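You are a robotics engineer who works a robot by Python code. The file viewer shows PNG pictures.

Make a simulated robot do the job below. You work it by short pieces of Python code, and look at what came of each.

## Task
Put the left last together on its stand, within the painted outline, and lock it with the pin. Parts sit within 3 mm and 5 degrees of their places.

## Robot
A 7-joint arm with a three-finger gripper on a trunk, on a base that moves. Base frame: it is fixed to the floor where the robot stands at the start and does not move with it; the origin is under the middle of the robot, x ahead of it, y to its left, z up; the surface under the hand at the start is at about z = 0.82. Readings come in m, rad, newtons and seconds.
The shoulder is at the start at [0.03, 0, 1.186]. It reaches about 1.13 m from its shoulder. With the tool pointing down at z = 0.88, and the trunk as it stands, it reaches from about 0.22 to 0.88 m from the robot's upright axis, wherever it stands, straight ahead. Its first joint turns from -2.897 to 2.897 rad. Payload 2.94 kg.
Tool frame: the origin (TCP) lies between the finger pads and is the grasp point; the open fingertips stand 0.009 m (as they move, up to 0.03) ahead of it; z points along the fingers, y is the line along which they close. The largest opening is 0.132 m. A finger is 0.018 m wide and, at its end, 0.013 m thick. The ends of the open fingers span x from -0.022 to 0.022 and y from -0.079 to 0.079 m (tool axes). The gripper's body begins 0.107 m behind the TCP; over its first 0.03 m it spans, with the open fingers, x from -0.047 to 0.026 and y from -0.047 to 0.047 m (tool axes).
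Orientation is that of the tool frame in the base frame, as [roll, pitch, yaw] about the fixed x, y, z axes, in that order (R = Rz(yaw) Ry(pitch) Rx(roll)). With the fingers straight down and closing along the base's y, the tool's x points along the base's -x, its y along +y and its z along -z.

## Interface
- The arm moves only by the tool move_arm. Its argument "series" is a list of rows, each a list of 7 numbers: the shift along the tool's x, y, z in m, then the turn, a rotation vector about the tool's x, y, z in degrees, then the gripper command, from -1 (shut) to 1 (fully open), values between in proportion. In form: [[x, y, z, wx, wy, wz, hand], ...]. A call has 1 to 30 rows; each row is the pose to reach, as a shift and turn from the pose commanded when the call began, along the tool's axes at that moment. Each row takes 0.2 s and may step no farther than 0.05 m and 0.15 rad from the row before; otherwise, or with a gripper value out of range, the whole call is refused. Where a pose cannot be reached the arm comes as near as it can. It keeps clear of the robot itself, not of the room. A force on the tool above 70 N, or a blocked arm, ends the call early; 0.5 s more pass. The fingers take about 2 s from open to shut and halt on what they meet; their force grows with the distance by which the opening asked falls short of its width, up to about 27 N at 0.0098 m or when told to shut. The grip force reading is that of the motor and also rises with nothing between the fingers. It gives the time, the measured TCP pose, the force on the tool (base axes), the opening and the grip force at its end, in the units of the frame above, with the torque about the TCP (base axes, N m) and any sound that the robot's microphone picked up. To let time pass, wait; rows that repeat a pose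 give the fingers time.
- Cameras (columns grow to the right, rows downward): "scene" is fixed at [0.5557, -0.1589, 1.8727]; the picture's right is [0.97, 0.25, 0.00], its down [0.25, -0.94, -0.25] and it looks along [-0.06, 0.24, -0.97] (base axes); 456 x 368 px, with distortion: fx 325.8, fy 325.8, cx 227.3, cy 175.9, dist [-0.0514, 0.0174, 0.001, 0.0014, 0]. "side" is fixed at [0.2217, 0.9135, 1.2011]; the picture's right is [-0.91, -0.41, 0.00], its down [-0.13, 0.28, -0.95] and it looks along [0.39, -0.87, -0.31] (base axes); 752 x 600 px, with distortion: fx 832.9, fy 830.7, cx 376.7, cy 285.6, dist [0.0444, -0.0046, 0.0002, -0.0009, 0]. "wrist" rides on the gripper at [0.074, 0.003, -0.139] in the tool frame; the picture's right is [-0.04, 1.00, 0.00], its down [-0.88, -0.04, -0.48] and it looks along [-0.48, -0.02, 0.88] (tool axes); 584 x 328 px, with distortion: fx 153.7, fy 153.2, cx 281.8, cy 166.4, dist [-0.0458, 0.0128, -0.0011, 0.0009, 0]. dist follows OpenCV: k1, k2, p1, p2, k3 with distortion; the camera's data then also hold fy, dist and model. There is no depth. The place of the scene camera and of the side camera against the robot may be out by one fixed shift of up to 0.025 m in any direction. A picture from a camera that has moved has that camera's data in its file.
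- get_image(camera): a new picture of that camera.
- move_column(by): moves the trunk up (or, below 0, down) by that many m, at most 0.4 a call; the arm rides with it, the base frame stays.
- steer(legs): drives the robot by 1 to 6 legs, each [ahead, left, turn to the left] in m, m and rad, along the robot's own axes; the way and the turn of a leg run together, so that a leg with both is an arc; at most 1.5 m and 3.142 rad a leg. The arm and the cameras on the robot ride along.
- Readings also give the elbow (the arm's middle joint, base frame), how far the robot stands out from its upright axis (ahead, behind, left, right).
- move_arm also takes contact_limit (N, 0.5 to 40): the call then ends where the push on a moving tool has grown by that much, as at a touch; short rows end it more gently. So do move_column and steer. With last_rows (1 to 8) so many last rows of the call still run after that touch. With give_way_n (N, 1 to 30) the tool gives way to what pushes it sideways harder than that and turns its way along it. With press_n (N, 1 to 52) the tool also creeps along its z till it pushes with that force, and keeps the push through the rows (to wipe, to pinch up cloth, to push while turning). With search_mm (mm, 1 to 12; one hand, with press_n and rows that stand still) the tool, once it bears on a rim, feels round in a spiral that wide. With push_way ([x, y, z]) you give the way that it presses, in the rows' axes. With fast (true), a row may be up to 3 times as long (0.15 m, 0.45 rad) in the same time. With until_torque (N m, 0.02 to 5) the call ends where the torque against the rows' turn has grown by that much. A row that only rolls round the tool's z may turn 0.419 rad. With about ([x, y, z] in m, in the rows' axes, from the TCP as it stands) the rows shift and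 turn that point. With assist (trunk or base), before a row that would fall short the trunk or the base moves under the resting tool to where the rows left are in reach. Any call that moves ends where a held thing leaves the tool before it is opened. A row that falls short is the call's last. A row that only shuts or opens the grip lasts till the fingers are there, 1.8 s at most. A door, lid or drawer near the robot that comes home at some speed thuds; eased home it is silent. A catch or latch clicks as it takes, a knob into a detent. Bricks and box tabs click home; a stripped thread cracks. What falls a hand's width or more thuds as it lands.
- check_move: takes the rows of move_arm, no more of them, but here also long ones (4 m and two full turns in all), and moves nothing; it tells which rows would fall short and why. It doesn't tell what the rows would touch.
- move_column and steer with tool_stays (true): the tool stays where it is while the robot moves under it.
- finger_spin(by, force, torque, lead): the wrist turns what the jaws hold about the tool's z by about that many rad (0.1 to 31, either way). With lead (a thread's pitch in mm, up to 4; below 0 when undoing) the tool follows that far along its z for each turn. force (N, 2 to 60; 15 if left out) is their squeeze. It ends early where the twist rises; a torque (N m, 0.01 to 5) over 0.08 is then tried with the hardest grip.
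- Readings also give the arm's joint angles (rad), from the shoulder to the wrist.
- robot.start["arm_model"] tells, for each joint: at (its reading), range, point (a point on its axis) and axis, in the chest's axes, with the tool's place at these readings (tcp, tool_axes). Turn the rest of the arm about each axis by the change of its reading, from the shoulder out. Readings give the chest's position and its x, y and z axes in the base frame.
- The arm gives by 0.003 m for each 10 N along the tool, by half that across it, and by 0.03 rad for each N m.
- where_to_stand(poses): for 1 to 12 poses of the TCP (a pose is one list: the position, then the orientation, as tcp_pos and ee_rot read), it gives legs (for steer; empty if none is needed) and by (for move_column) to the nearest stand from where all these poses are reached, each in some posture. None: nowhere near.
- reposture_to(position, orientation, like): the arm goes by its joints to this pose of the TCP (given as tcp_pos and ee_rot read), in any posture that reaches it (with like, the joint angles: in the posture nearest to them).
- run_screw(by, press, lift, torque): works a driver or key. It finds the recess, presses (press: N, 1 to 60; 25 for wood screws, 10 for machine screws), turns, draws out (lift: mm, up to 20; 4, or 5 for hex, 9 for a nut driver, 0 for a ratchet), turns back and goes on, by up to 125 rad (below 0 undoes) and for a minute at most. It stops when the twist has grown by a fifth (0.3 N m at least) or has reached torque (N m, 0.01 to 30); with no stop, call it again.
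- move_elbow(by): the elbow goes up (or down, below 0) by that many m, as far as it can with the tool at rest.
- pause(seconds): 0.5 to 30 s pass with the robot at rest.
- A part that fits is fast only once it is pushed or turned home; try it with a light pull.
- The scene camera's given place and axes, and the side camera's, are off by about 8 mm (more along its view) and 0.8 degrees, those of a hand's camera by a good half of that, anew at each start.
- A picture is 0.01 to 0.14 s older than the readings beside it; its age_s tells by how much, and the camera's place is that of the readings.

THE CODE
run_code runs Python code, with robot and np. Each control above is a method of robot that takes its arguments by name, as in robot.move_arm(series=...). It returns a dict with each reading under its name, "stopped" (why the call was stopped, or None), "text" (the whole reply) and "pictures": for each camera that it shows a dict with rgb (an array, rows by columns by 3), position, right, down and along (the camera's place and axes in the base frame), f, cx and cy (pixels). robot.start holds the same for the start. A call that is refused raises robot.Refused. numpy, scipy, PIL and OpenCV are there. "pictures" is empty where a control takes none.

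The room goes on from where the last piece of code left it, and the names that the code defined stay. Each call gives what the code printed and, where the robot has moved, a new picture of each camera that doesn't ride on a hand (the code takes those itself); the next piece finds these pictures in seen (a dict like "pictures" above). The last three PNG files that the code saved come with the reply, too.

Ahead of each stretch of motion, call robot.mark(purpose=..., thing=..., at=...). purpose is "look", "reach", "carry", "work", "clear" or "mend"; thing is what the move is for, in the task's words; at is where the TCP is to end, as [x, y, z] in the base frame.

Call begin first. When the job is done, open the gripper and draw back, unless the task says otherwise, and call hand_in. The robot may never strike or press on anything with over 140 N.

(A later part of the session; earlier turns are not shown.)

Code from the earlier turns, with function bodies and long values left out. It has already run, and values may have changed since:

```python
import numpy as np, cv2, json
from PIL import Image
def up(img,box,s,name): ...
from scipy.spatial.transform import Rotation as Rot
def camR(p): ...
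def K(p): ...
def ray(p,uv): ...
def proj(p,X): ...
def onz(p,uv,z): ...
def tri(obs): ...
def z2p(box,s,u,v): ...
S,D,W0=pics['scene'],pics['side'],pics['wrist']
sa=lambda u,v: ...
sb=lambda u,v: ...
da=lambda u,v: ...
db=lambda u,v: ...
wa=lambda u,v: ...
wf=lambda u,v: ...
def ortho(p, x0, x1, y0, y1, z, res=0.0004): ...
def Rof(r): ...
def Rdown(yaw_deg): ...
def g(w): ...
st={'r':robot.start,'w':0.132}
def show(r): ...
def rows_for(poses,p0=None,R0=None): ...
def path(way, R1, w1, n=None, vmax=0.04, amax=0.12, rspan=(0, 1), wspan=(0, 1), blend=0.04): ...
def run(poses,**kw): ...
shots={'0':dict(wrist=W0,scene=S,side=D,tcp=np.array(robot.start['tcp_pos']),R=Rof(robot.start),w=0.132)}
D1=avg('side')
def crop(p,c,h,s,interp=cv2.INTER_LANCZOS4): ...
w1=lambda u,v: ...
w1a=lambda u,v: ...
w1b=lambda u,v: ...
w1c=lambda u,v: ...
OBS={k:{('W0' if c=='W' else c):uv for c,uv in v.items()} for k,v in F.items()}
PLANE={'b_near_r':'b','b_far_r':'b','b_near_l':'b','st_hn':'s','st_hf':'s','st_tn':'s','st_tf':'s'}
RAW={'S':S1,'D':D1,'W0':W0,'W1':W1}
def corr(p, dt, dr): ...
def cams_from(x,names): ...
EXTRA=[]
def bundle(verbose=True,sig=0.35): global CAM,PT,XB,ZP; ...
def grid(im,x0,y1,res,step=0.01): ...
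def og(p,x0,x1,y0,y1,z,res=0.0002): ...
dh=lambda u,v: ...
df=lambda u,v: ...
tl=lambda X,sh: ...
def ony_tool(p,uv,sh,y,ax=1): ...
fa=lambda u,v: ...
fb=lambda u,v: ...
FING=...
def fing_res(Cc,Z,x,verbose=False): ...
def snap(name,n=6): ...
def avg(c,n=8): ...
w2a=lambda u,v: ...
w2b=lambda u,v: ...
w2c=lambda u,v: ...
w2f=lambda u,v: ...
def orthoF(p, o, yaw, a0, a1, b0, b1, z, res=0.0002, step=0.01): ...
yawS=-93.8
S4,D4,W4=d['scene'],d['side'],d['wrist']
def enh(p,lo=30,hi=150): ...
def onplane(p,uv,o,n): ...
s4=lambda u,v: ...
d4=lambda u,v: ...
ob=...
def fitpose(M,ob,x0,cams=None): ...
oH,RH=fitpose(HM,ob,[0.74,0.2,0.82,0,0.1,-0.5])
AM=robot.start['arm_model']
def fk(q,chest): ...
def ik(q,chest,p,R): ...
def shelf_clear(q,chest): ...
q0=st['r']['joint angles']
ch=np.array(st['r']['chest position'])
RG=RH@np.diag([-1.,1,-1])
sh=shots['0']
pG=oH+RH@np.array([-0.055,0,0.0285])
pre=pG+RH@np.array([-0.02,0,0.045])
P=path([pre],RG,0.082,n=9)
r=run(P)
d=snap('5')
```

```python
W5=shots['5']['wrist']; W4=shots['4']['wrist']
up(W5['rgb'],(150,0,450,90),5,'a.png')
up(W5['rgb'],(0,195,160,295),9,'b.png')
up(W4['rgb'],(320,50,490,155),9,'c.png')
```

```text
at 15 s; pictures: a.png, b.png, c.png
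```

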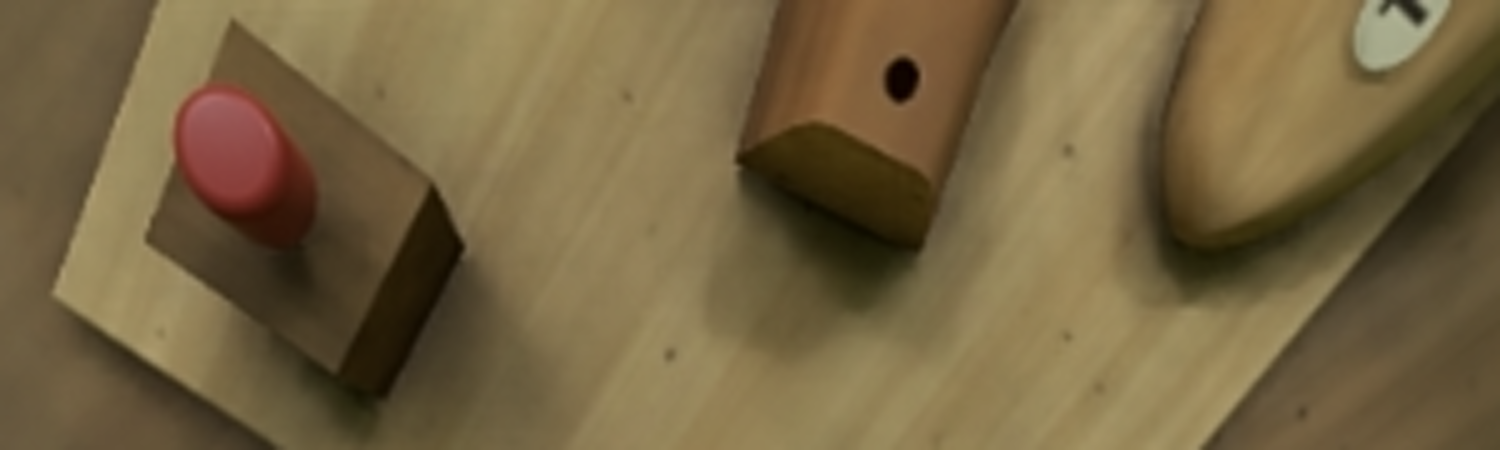

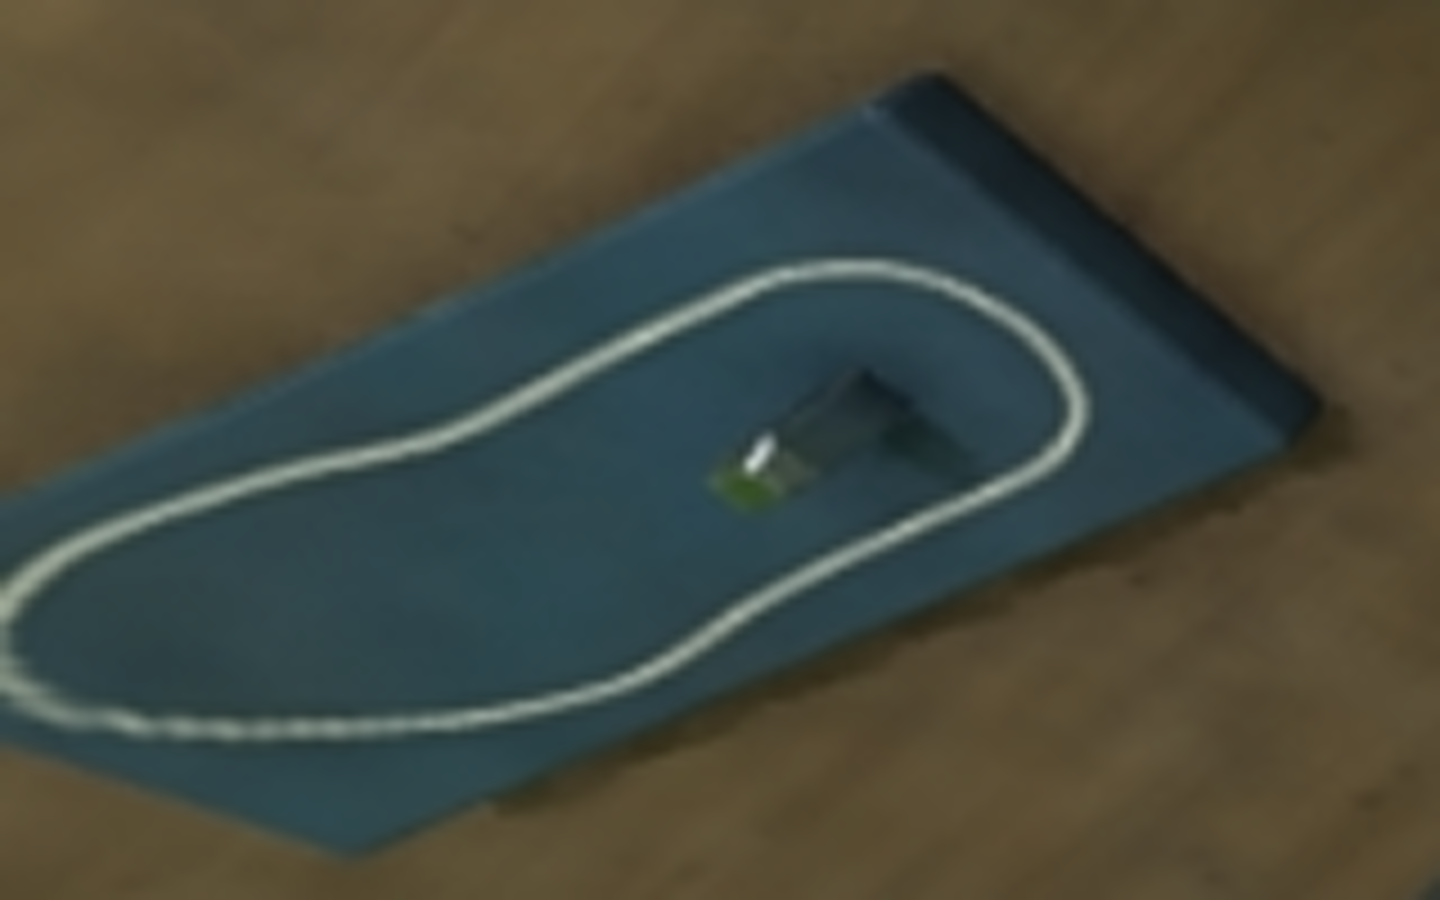

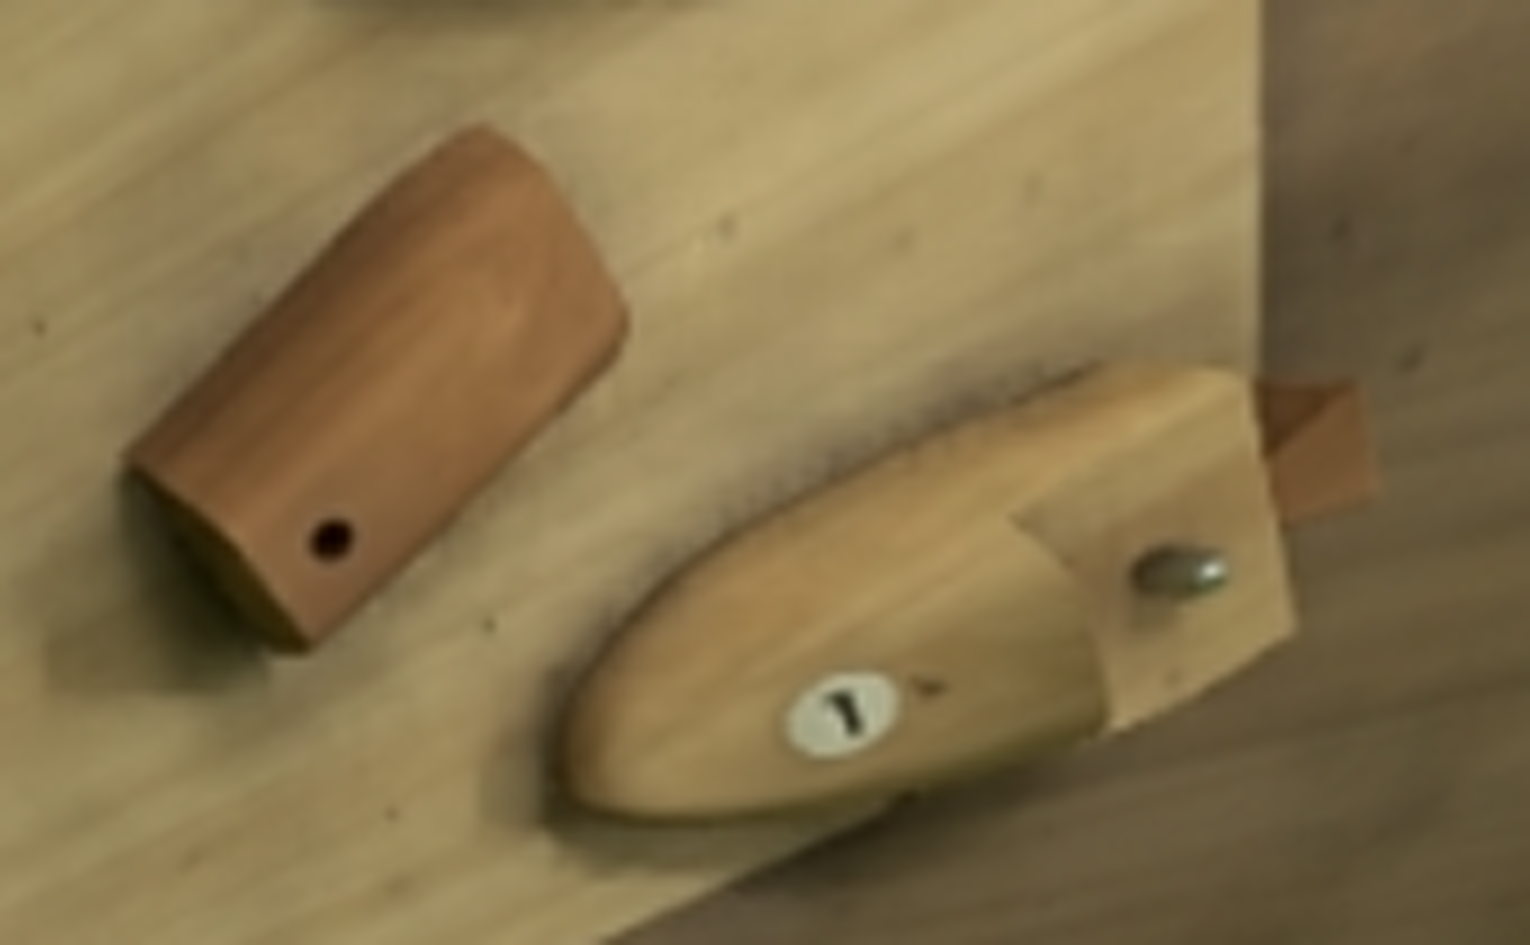

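```python
w5a=lambda u,v:z2p((150,0),5,u,v); w5b=lambda u,v:z2p((0,195),9,u,v); w5c=lambda u,v:z2p((220,110),9,u,v); w4a=lambda u,v:z2p((320,50),9,u,v); w4b=lambda u,v:z2p((210,60),6,u,v)
RAW['W4']=W4; RAW['W5']=W5
for k,uv in dict(b_near_r=w5a(52,293),pb1=w5a(144,240),pb2=w5a(233,17),pb3=w5a(338,377),inst_hole=w5a(902,79),k1=w5a(627,96),k5=w5a(160,332),k4=w5c(1121,256),st_hn=w5b(872,108),st_hf=w5b(1287,441),st_tf=w5b(350,860)).items(): OBS[k]['W5']=uv
for k,uv in dict(b_near_r=w4b(130,64),pb1=w4b(269,143),pb2=w4b(425,36),inst_hole=w4a(331,540),fB_lab=w4a(843,714),k1=w4a(39,325),k3=w4a(727,227),pin=w4b(386,177),tenB1=w4a(1358,385),tenB2=w4a(1378,495),fB_c1=w4a(1250,380),fB_c2=w4a(1296,628)).items(): OBS[k]['W4']=uv
OBS['k6']=dict(W2=w2b(498,651),W4=w4a(488,625),W5=w5a(1068,150));PLANE['k6']='b'
OBS['k7']=dict(W4=w4b(618,356),W5=w5a(670,355));PLANE['k7']='b'
OBS['in_r1']=dict(W2=w2b(148,428),W4=w4a(123,460),W5=w5a(736,160));PLANE['in_r1']='b'
OBS['in_r2']=dict(W5=w5a(920,248),D=da(490,372));PLANE['in_r2']='b'
FING.append(('5',[('W5',-1,0,1,w5c(275,396)),('W5',-1,0,-1,w5c(290,520)),('W5',1,1,1,w5c(925,280)),('W5',1,1,-1,w5c(913,400)),('W5',1,-1,1,w5c(908,465)),('W5',1,-1,-1,w5c(896,565))]))
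def tip0(Cc,Z,x):
    sh=shots['0']; return (proj(Cc['D'],sh['tcp']+sh['R']@np.array([0,-0.066,0.009]))-z2p((400,20),10,915,464))/1.0
EXTRA[:]=[fing_res,tip0]
bundle(); fing_res(CAM,None,None,True)
def heelmodel():
    yh=np.radians(6.8); oh=np.r_[(PT['h_m+'][:2]+PT['h_m-'][:2])/2,ZP['b']]; Rh=Rot.from_euler('z',yh).as_matrix()
    HM={k:Rh.T@(PT[k]-oh) for k in ['h_f+','h_f-','h_m+','h_m-','h_b+','h_b-','heel_lab']}
    HM['hole']=Rh.T@(onz(CAM['D'],dh(352,332),ZP['b']+0.032)-oh)
    for k,uv,bb in [('knot',dh(430,425),0.0255),('knot2',dh(440,318),0.023)]:
        HM[k]=Rh.T@(onplane(CAM['D'],uv,oh+Rh@np.array([0,bb,0]),Rh[:,1])-oh)
    HM['step+']=Rh.T@(onz(CAM['D'],dh(358,415),ZP['b']+0.032)-oh)
    return HM,oh,Rh
HM,oh,Rh=heelmodel()
ob2=ob+[('W5','heel_lab',w5c(617,635)),('W5','h_f+',w5c(774,788)),('W5','h_f-',w5c(477,797))]
oH,RH=fitpose(HM,ob2,[0.74,0.2,0.82,0,0.1,-0.5])
```

```text
cost 71.33983888876395 wrist [-0.0047 -0.0049 -0.0018] [-0.2515 -0.1604 -0.1548] sd [0.0004 0.0006 0.0009] [0.0796 0.0814 0.1134]
scene [-0.001  -0.0013  0.0018] [ 0.5034 -0.1331  0.0868] side [-0.0021  0.001   0.0062] [0.0568 0.5635 0.4898] shift [ 0.0079  0.0015 -0.0136] {'t': np.float64(0.82), 'b': np.float64(0.829138620737262), 's': np.float64(0.8335659121972849)} [0.02   0.0012 0.0013]
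b_near_r [0.5079 0.1722 0.829 ] {'S': (-0.1, 0.1), 'D': (-0.4, -0.8), 'W0': (-0.2, 0.3), 'W1': (0.0, 0.2), 'W2': (-0.0, -0.2), 'W5': (-0.1, -0.0), 'W4': (0.4, 0.0)}
b_far_r [0.7368 0.2903 0.8291] {'S': (-0.1, 0.1), 'D': (0.1, -0.1), 'W0': (-0.1, 0.1), 'W1': (0.0, -0.1), 'W2': (0.1, 0.1)}
b_near_l [0.3721 0.4364 0.8291] {'D': (-0.0, 0.0), 'W0': (0.0, 0.2), 'W1': (0.0, -0.1), 'S': (-0.0, 0.1)}
pin [0.5354 0.2358 0.894 ] {'S': (0.0, 0.3), 'D': (0.4, 0.1), 'W0': (0.4, 0.4), 'W1': (-0.3, 0.2), 'W2': (0.0, -0.2), 'W4': (0.3, 0.2)}
heel_lab [0.6027 0.2791 0.8954] {'S': (0.3, 0.1), 'D': (-0.1, -0.2), 'W0': (0.1, 0.1), 'W1': (0.0, -0.0), 'W2': (0.0, -0.2)}
inst_hole [0.5691 0.3515 0.8626] {'S': (-0.2, 0.1), 'D': (0.2, 0.2), 'W0': (-0.1, 0.0), 'W1': (0.0, 0.2), 'W2': (-0.1, 0.0), 'W5': (-0.1, -0.1), 'W4': (0.2, 0.1)}
fA_lab [0.4561 0.3753 0.8571] {'S': (-0.2, -0.1), 'D': (0.0, -0.0), 'W0': (0.1, -0.1), 'W1': (-0.1, 0.1)}
fB_lab [0.6034 0.4508 0.8577] {'S': (0.3, -0.2), 'D': (0.1, 0.0), 'W1': (-0.1, -0.0), 'W2': (0.0, 0.0), 'W4': (-0.0, -0.1)}
st_hn [ 0.6124 -0.0605  0.8336] {'S': (-0.1, 0.0), 'D': (-0.2, -0.1), 'W1': (-0.0, -0.0), 'W5': (-0.0, -0.0)}
st_hf [ 0.7087 -0.0662  0.8334] {'S': (0.1, -0.6), 'D': (0.2, -0.9), 'W1': (0.4, -0.1), 'W2': (-0.2, 0.0), 'W5': (-0.0, 0.3)}
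st_tn [ 0.5964 -0.3005  0.8335] {'S': (0.2, -0.3), 'D': (0.2, 0.2), 'W0': (-0.5, 0.4)}
st_tf [ 0.6943 -0.3088  0.8337] {'S': (-0.2, 0.5), 'D': (-0.1, 0.5), 'W0': (0.1, -0.2), 'W1': (-0.2, 0.0), 'W5': (0.3, -0.5)}
pb1 [0.5276 0.2092 0.8685] {'W1': (-0.1, -0.2), 'D': (-0.3, -0.1), 'W2': (0.2, 0.1), 'W5': (-0.0, -0.0), 'W4': (-0.3, -0.0)}
pb2 [0.5096 0.2444 0.8684] {'D': (-0.4, 0.1), 'W2': (0.2, 0.0), 'W5': (-0.3, 0.0), 'W4': (-0.2, -0.1)}
pb3 [0.5627 0.2276 0.8677] {'W1': (-0.5, 0.3), 'D': (-0.5, 0.6), 'W2': (-0.2, 0.1), 'W5': (0.1, -0.6)}
tenA1 [0.4126 0.4441 0.8601] {'W1': (-0.0, -0.0), 'D': (-0.0, 0.0)}
tenA2 [0.4323 0.452  0.8597] {'W1': (0.0, 0.1), 'D': (0.1, 0.0)}
h_f+ [0.6563 0.3111 0.8603] {'D': (-0.0, -0.0), 'W1': (-0.0, -0.0)}
h_m+ [0.6573 0.2929 0.8611] {'D': (0.1, 0.1), 'W1': (0.0, 0.1)}
h_m- [0.6596 0.278  0.8601] {'D': (0.2, 0.1), 'W1': (0.0, 0.2)}
h_b+ [0.6428 0.2951 0.8611] {'D': (-0.1, -0.1), 'W1': (-0.0, -0.1)}
h_b- [0.6459 0.2734 0.8606] {'D': (0.1, 0.1), 'W1': (0.0, 0.1)}
h_f- [0.6604 0.2621 0.8616] {'D': (-0.0, -0.0), 'W1': (-0.0, -0.0)}
k1 [0.5368 0.3099 0.8291] {'W1': (0.1, 0.1), 'W2': (-0.0, -0.0), 'W5': (-0.0, -0.2), 'W4': (-0.2, 0.3)}
k3 [0.5266 0.4261 0.8291] {'W1': (-0.1, 0.2), 'W2': (0.2, -0.2), 'W4': (-0.1, 0.1)}
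k4 [0.7065 0.3351 0.8291] {'W1': (0.1, -0.1), 'W2': (-0.0, 0.0), 'W5': (-0.0, 0.1)}
k5 [0.5256 0.1888 0.8291] {'W1': (0.1, 0.1), 'W2': (-0.0, 0.0), 'W5': (-0.1, -0.0)}
tenB1 [0.553  0.5136 0.8595] {'W2': (-0.2, -0.3), 'D': (-1.0, -0.5), 'W4': (0.1, -0.5)}
tenB2 [0.5701 0.5251 0.8607] {'W2': (-0.2, 0.4), 'D': (0.3, 0.2), 'W4': (0.3, -0.2)}
fB_c1 [0.551  0.4938 0.8609] {'W2': (0.1, 0.2), 'D': (-0.2, -0.0), 'W4': (-0.3, -0.5)}
fB_c2 [0.5919 0.5228 0.8612] {'W2': (-0.1, -0.0), 'D': (0.3, 0.2), 'W4': (0.2, 0.3)}
k6 [0.5918 0.3998 0.8291] {'W2': (0.1, -0.1), 'W4': (0.0, 0.1), 'W5': (-0.0, 0.0)}
k7 [0.5868 0.2946 0.8291] {'W4': (0.1, 0.3), 'W5': (-0.1, -0.1)}
in_r1 [0.5587 0.3267 0.8292] {'W2': (0.2, -0.0), 'W4': (0.0, -0.2), 'W5': (-0.1, 0.2)}
in_r2 [0.5945 0.3599 0.8293] {'W5': (-0.1, 0.3), 'D': (0.3, 2.0)}
1 ztip 0.021861188435662076 [ 0.2 -0.1  0.1 -1.   0.3 -0.7 -0.1 -0.1 -0.3 -0.3 -0.1  0.1 -0.  -0.2  1.  -0.7]
2 ztip 0.026837948972471916 [ 0.4  0.2  0.   0.3 -0.1  0.5  0.3 -0.6 -0.1  0.3]
5 ztip 0.02599171848279111 [ 1.   0.3  1.2 -0.8 -0.3  0.  -0.2  0.6 -0.2  0.2  0.   1.2]
[0.7394 0.2227 0.8221] [  4.7692   5.6146 -24.8093] [ 0.1 -0.   0.4 -0.2  1.8 -0.8  0.6 -0.1  0.3 -0.4  0.1  0.   0.3 -0.1  0.4  0.2  0.  -0.2 -0.9 -0.2  0.2  0.2 -0.   0.1 -0.1 -0.3 -0.8  0.1 -0.  -0. ]
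at 15 s; pictures: none, as the robot has not moved
```

```python
RG=RH@np.diag([-1.,1,-1]); pG=oH+RH@np.array([-0.055,0,0.0325]); print(pG)
robot.mark(purpose='mend',thing='heel part of the last, gripped anew and deeper',at=[float(x) for x in pG])
P=path([pG+RH@np.array([0,0,0.015]),pG],RG,0.068,n=7,blend=0.015)
P+=[(pG,RG,0.0)]
r=run(P)
d=snap('6')
up(d['wrist']['rgb'],(220,90,360,230),8,'a.png')
up(d['side']['rgb'],(160,300,310,410),9,'b.png')
```

```text
[0.6915 0.2419 0.8598]
t 18.1 tcp [0.6902 0.2426 0.8599] yaw -24.44 zaxis [-0.0546  0.1155 -0.9918] F [-0.6, 0.3, -0.4] T [-0.01, 0.08, -0.04] w 0.0522 gf 26.4 stopped None
at 18 s; pictures: scene, side, a.png, b.png
```

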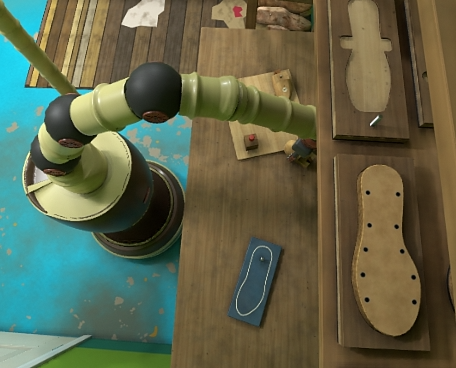

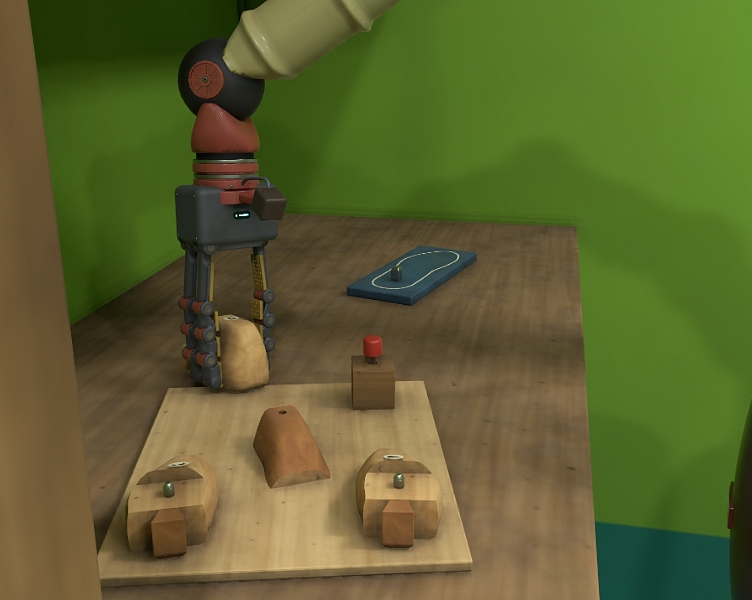

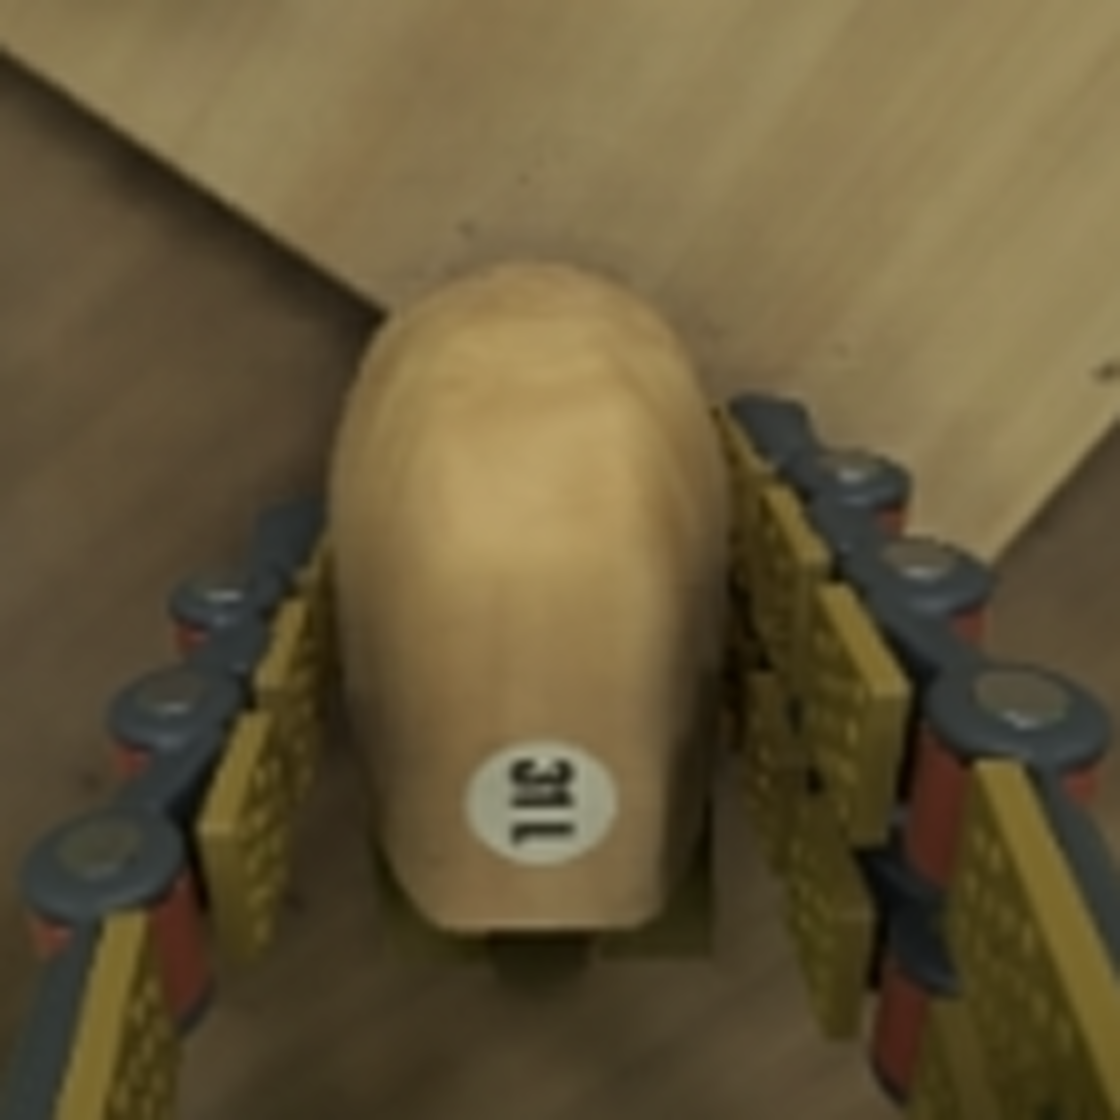

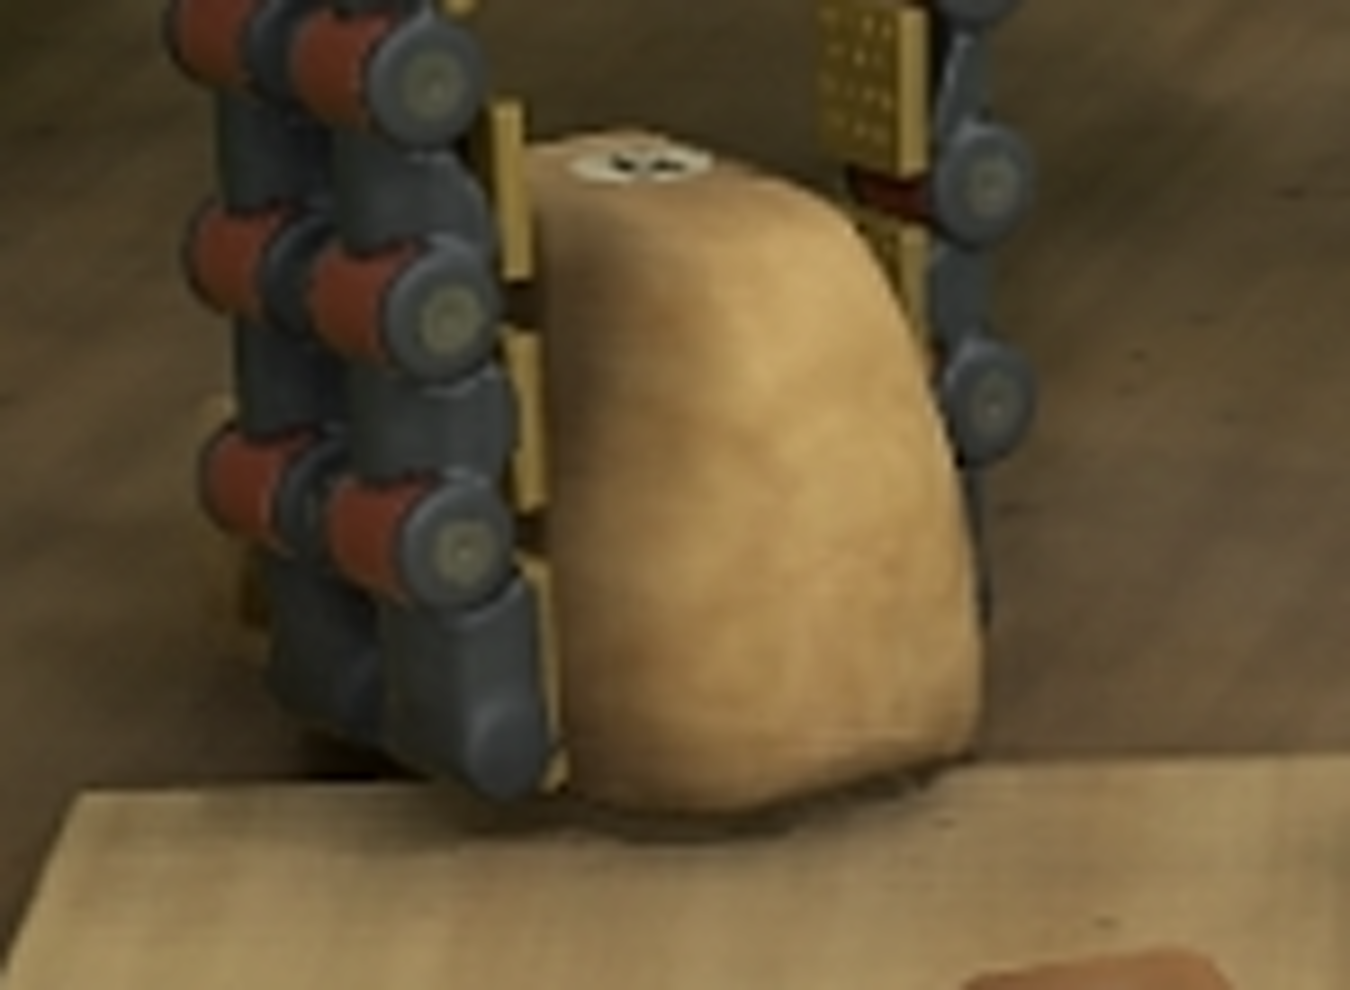

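```python
# outline centre lines in each view, compared on planes of several heights
def white_pts(p,o,yaw,z):
    res=0.0004
    im=orthoF(p,o,yaw,-0.06,0.19,-0.05,0.05,z,res,step=None).astype(float)[...,0]
    pts=[]
    from scipy.ndimage import map_coordinates
    for a,b,n in OUTL:
        t=np.linspace(-0.007,0.007,57); A=a+n[0]*t;B=b+n[1]*t
        v=map_coordinates(im,[(0.05-B)/res,(A+0.06)/res],order=1); w=np.clip(v-(v.min()+0.5*(v.max()-v.min())),0,None)
        pts.append((w@t)/w.sum() if v.max()-np.median(v)>25 else np.nan)
    return np.array(pts)
sp=np.array([0.6585,-0.1214,0])
OUTL=[(-0.038,0,(1,0)),(0.0,0.03,(0,1)),(0.0,-0.03,(0,1)),(0.03,0.03,(0,1)),(0.03,-0.029,(0,1)),(0.10,0.036,(0,1)),(0.125,-0.037,(0,1)),(0.173,-0.01,(1,0))]
for z in [0.831,0.832,0.8335,0.835]:
    print(z)
    for c in ['S','D','W1','W4','W5']: print('  ',c,np.round(white_pts(CAM[c],sp,yawS,z)*1000,1))
ims=[orthoF(CAM[c],sp,yawS,-0.07,0.2,-0.055,0.055,0.8325) for c in ['D','W4','W5']]
Image.fromarray(np.vstack(ims)).save('a.png')
up(D1['rgb'],(384,256,410,286),30,'b.png')
```

```text
0.831
   S [-3.4 -2.6 -1.8 -1.1 -1.7 -2.  -1.3 -3.3]
   D [6.2 4.  4.4 4.5 3.5 4.6 4.7 6.6]
   W1 [ 0.8  1.6  1.3  1.1  1.   2.   1.4 -6.4]
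   W4 [ 2.1  0.6  0.2  1.  -0.6  0.6 -0.1  4.6]
   W5 [ 2.9  0.3  0.5  0.7 -0.2  1.2  0.4  5.9]
0.832
   S [-3.3 -2.7 -1.8 -1.2 -1.8 -2.2 -1.3 -3.4]
   D [5.1 2.8 3.3 3.  2.5 3.3 3.7 5.6]
   W1 [-0.3  0.6  0.4  0.3  0.5  1.   0.9 -6.9]
   W4 [ 0.8 -0.1 -0.3  0.3 -1.  -0.1 -0.6  2.7]
   W5 [ 1.3 -0.2  0.3  0.2 -0.4  0.7  0.2  4.5]
0.8335
   S [-3.2 -2.9 -1.9 -1.4 -1.9 -2.4 -1.4 -3.6]
   D [1.4 0.5 1.4 1.1 0.6 0.9 1.  2. ]
   W1 [-2.1 -0.5 -0.3 -0.6 -0.3 -0.1  0.2  nan]
   W4 [-1.  -1.1 -1.  -0.7 -1.5 -1.2 -1.3 -0.2]
   W5 [-1.  -0.8  0.  -0.4 -0.6  0.2 -0.2  0.8]
0.835
   S [-3.1 -3.1 -2.  -1.6 -1.9 -2.6 -1.4 -3.8]
   D [-3.3 -1.9 -0.5 -1.3 -1.4 -1.3 -1.  -2.7]
   W1 [-3.8 -1.5 -0.8 -1.4 -0.9 -1.1 -0.6  nan]
   W4 [-2.8 -2.1 -1.7 -1.8 -2.  -2.3 -2.  -3.4]
   W5 [-3.4 -1.4 -0.3 -1.1 -0.8 -0.7 -0.4 -3.1]
at 18 s; pictures: a.png, b.png
```

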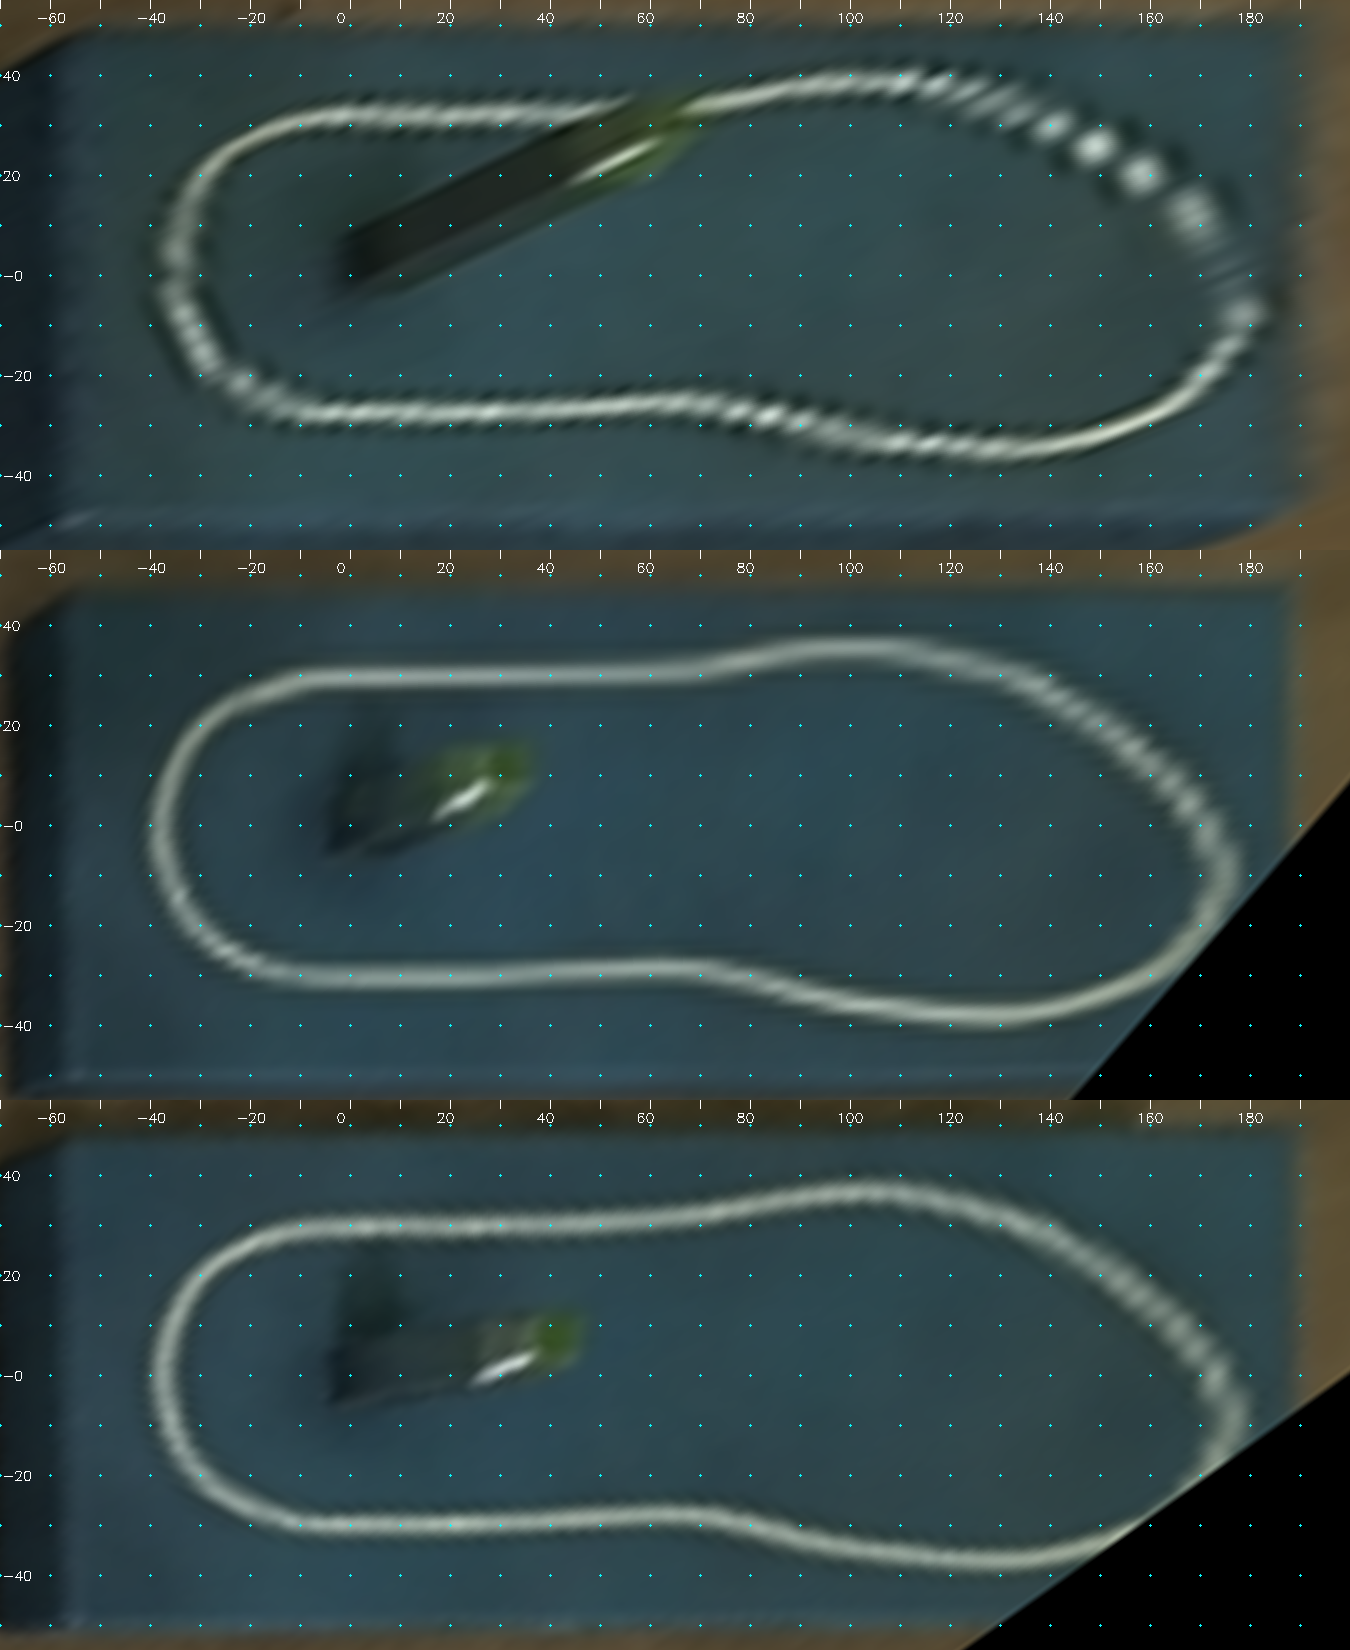

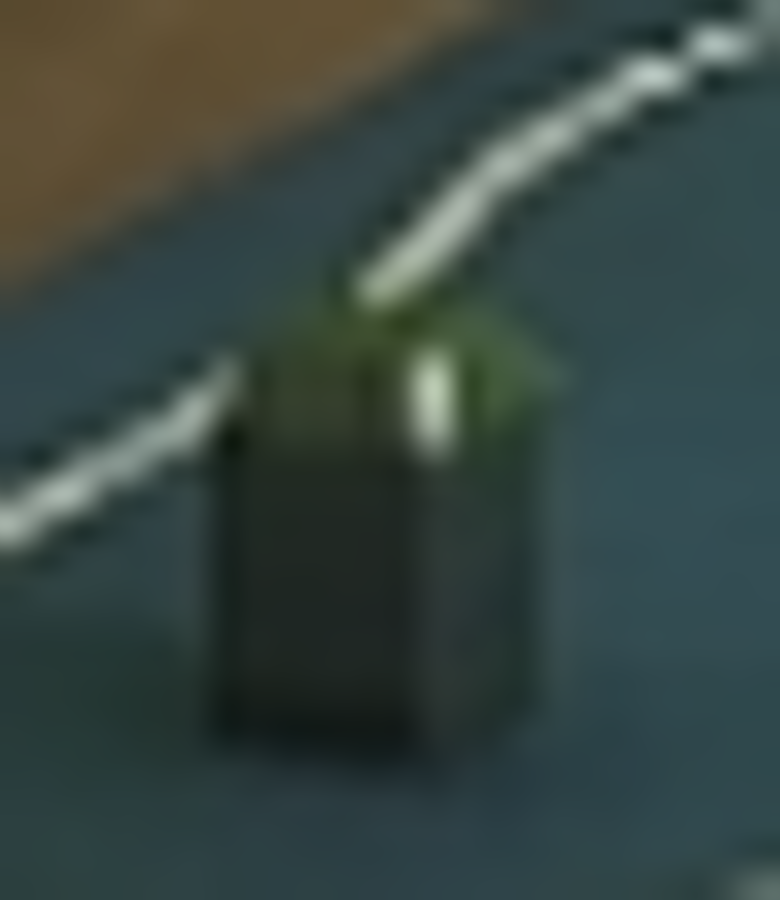

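```python
print('heel rear',Rh.T@(onz(CAM['W2'],w2a(668,474),ZP['b']+0.012)-oh), Rh.T@(onz(CAM['W2'],w2a(668,474),ZP['b']+0.02)-oh))
def wcam(p): return corr(p,XB[:3],XB[3:6])
sh=shots['6']; CAM['W6']=wcam(sh['wrist'])
w6=lambda u,v:z2p((220,90),8,u,v)
print(proj(CAM['W6'],oH+RH@HM['heel_lab'])-w6(542,802),proj(CAM['W6'],oH+RH@HM['h_f+'])-w6(714,952),proj(CAM['W6'],oH+RH@HM['h_f-'])-w6(393,962))
oH6=oH+RH@np.array([0,-0.0004,0])
Ht=(sh['R'].T@(oH6-sh['tcp']),sh['R'].T@RH); print(Ht)
RS=Rot.from_euler('z',yawS,degrees=True).as_matrix(); zS=0.8337
spin=np.r_[sp[:2],zS]+RS@np.array([0,-0.0006,0]); print(spin)
def tool_for(o,R,held):
    Rt=R@held[1].T; return o-Rt@held[0],Rt
oHS=spin+RS@np.array([0.0665,0,0])
pT,RT=tool_for(oHS,RS,Ht); print(pT,RT[:,2])
robot.mark(purpose='carry',thing='heel part of the last, to the spindle on the stand',at=[float(x) for x in pT])
p=np.array(st['r']['tcp_pos'])
P=path([p+[0,-0.003,0.028],[0.665,0.02,0.90],pT+[0,0,0.036]],RT,0,vmax=0.027,amax=0.14,rspan=(0.06,0.9),blend=0.02); print(len(P))
r=run(P); print('clear',shelf_clear(r['joint angles'],np.array(r['chest position'])))
d=snap('7')
up(d['wrist']['rgb'],(0,0,584,328),2.5,'a.png')
up(d['side']['rgb'],(335,180,495,315),7,'b.png')
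up(d['wrist']['rgb'],(220,70,360,230),7,'c.png')
```

```text
heel rear [-0.1003  0.0014  0.012 ] [-0.1019  0.0012  0.02  ]
[0.2787 1.1641] [-0.4705  1.1503] [-0.3186  0.6562]
(array([-0.0565, -0.0008,  0.0325]), array([[-1.    , -0.0064,  0.0005],
       [-0.0064,  1.    , -0.0013],
       [-0.0005, -0.0013, -1.    ]]))
[ 0.6579 -0.1214  0.8337]
[ 0.6577 -0.1314  0.8662] [-0.0012  0.0006 -1.    ]
20
t 23.2 tcp [ 0.6542 -0.131   0.9018] yaw -93.60 zaxis [-0.0045  0.0013 -1.    ] F [0.2, 0.8, -2.1] T [0.01, 0.04, 0.01] w 0.0522 gf 26.6 stopped None
clear 0.07596469792996996
at 23 s; pictures: scene, side, a.png, b.png, c.png
```

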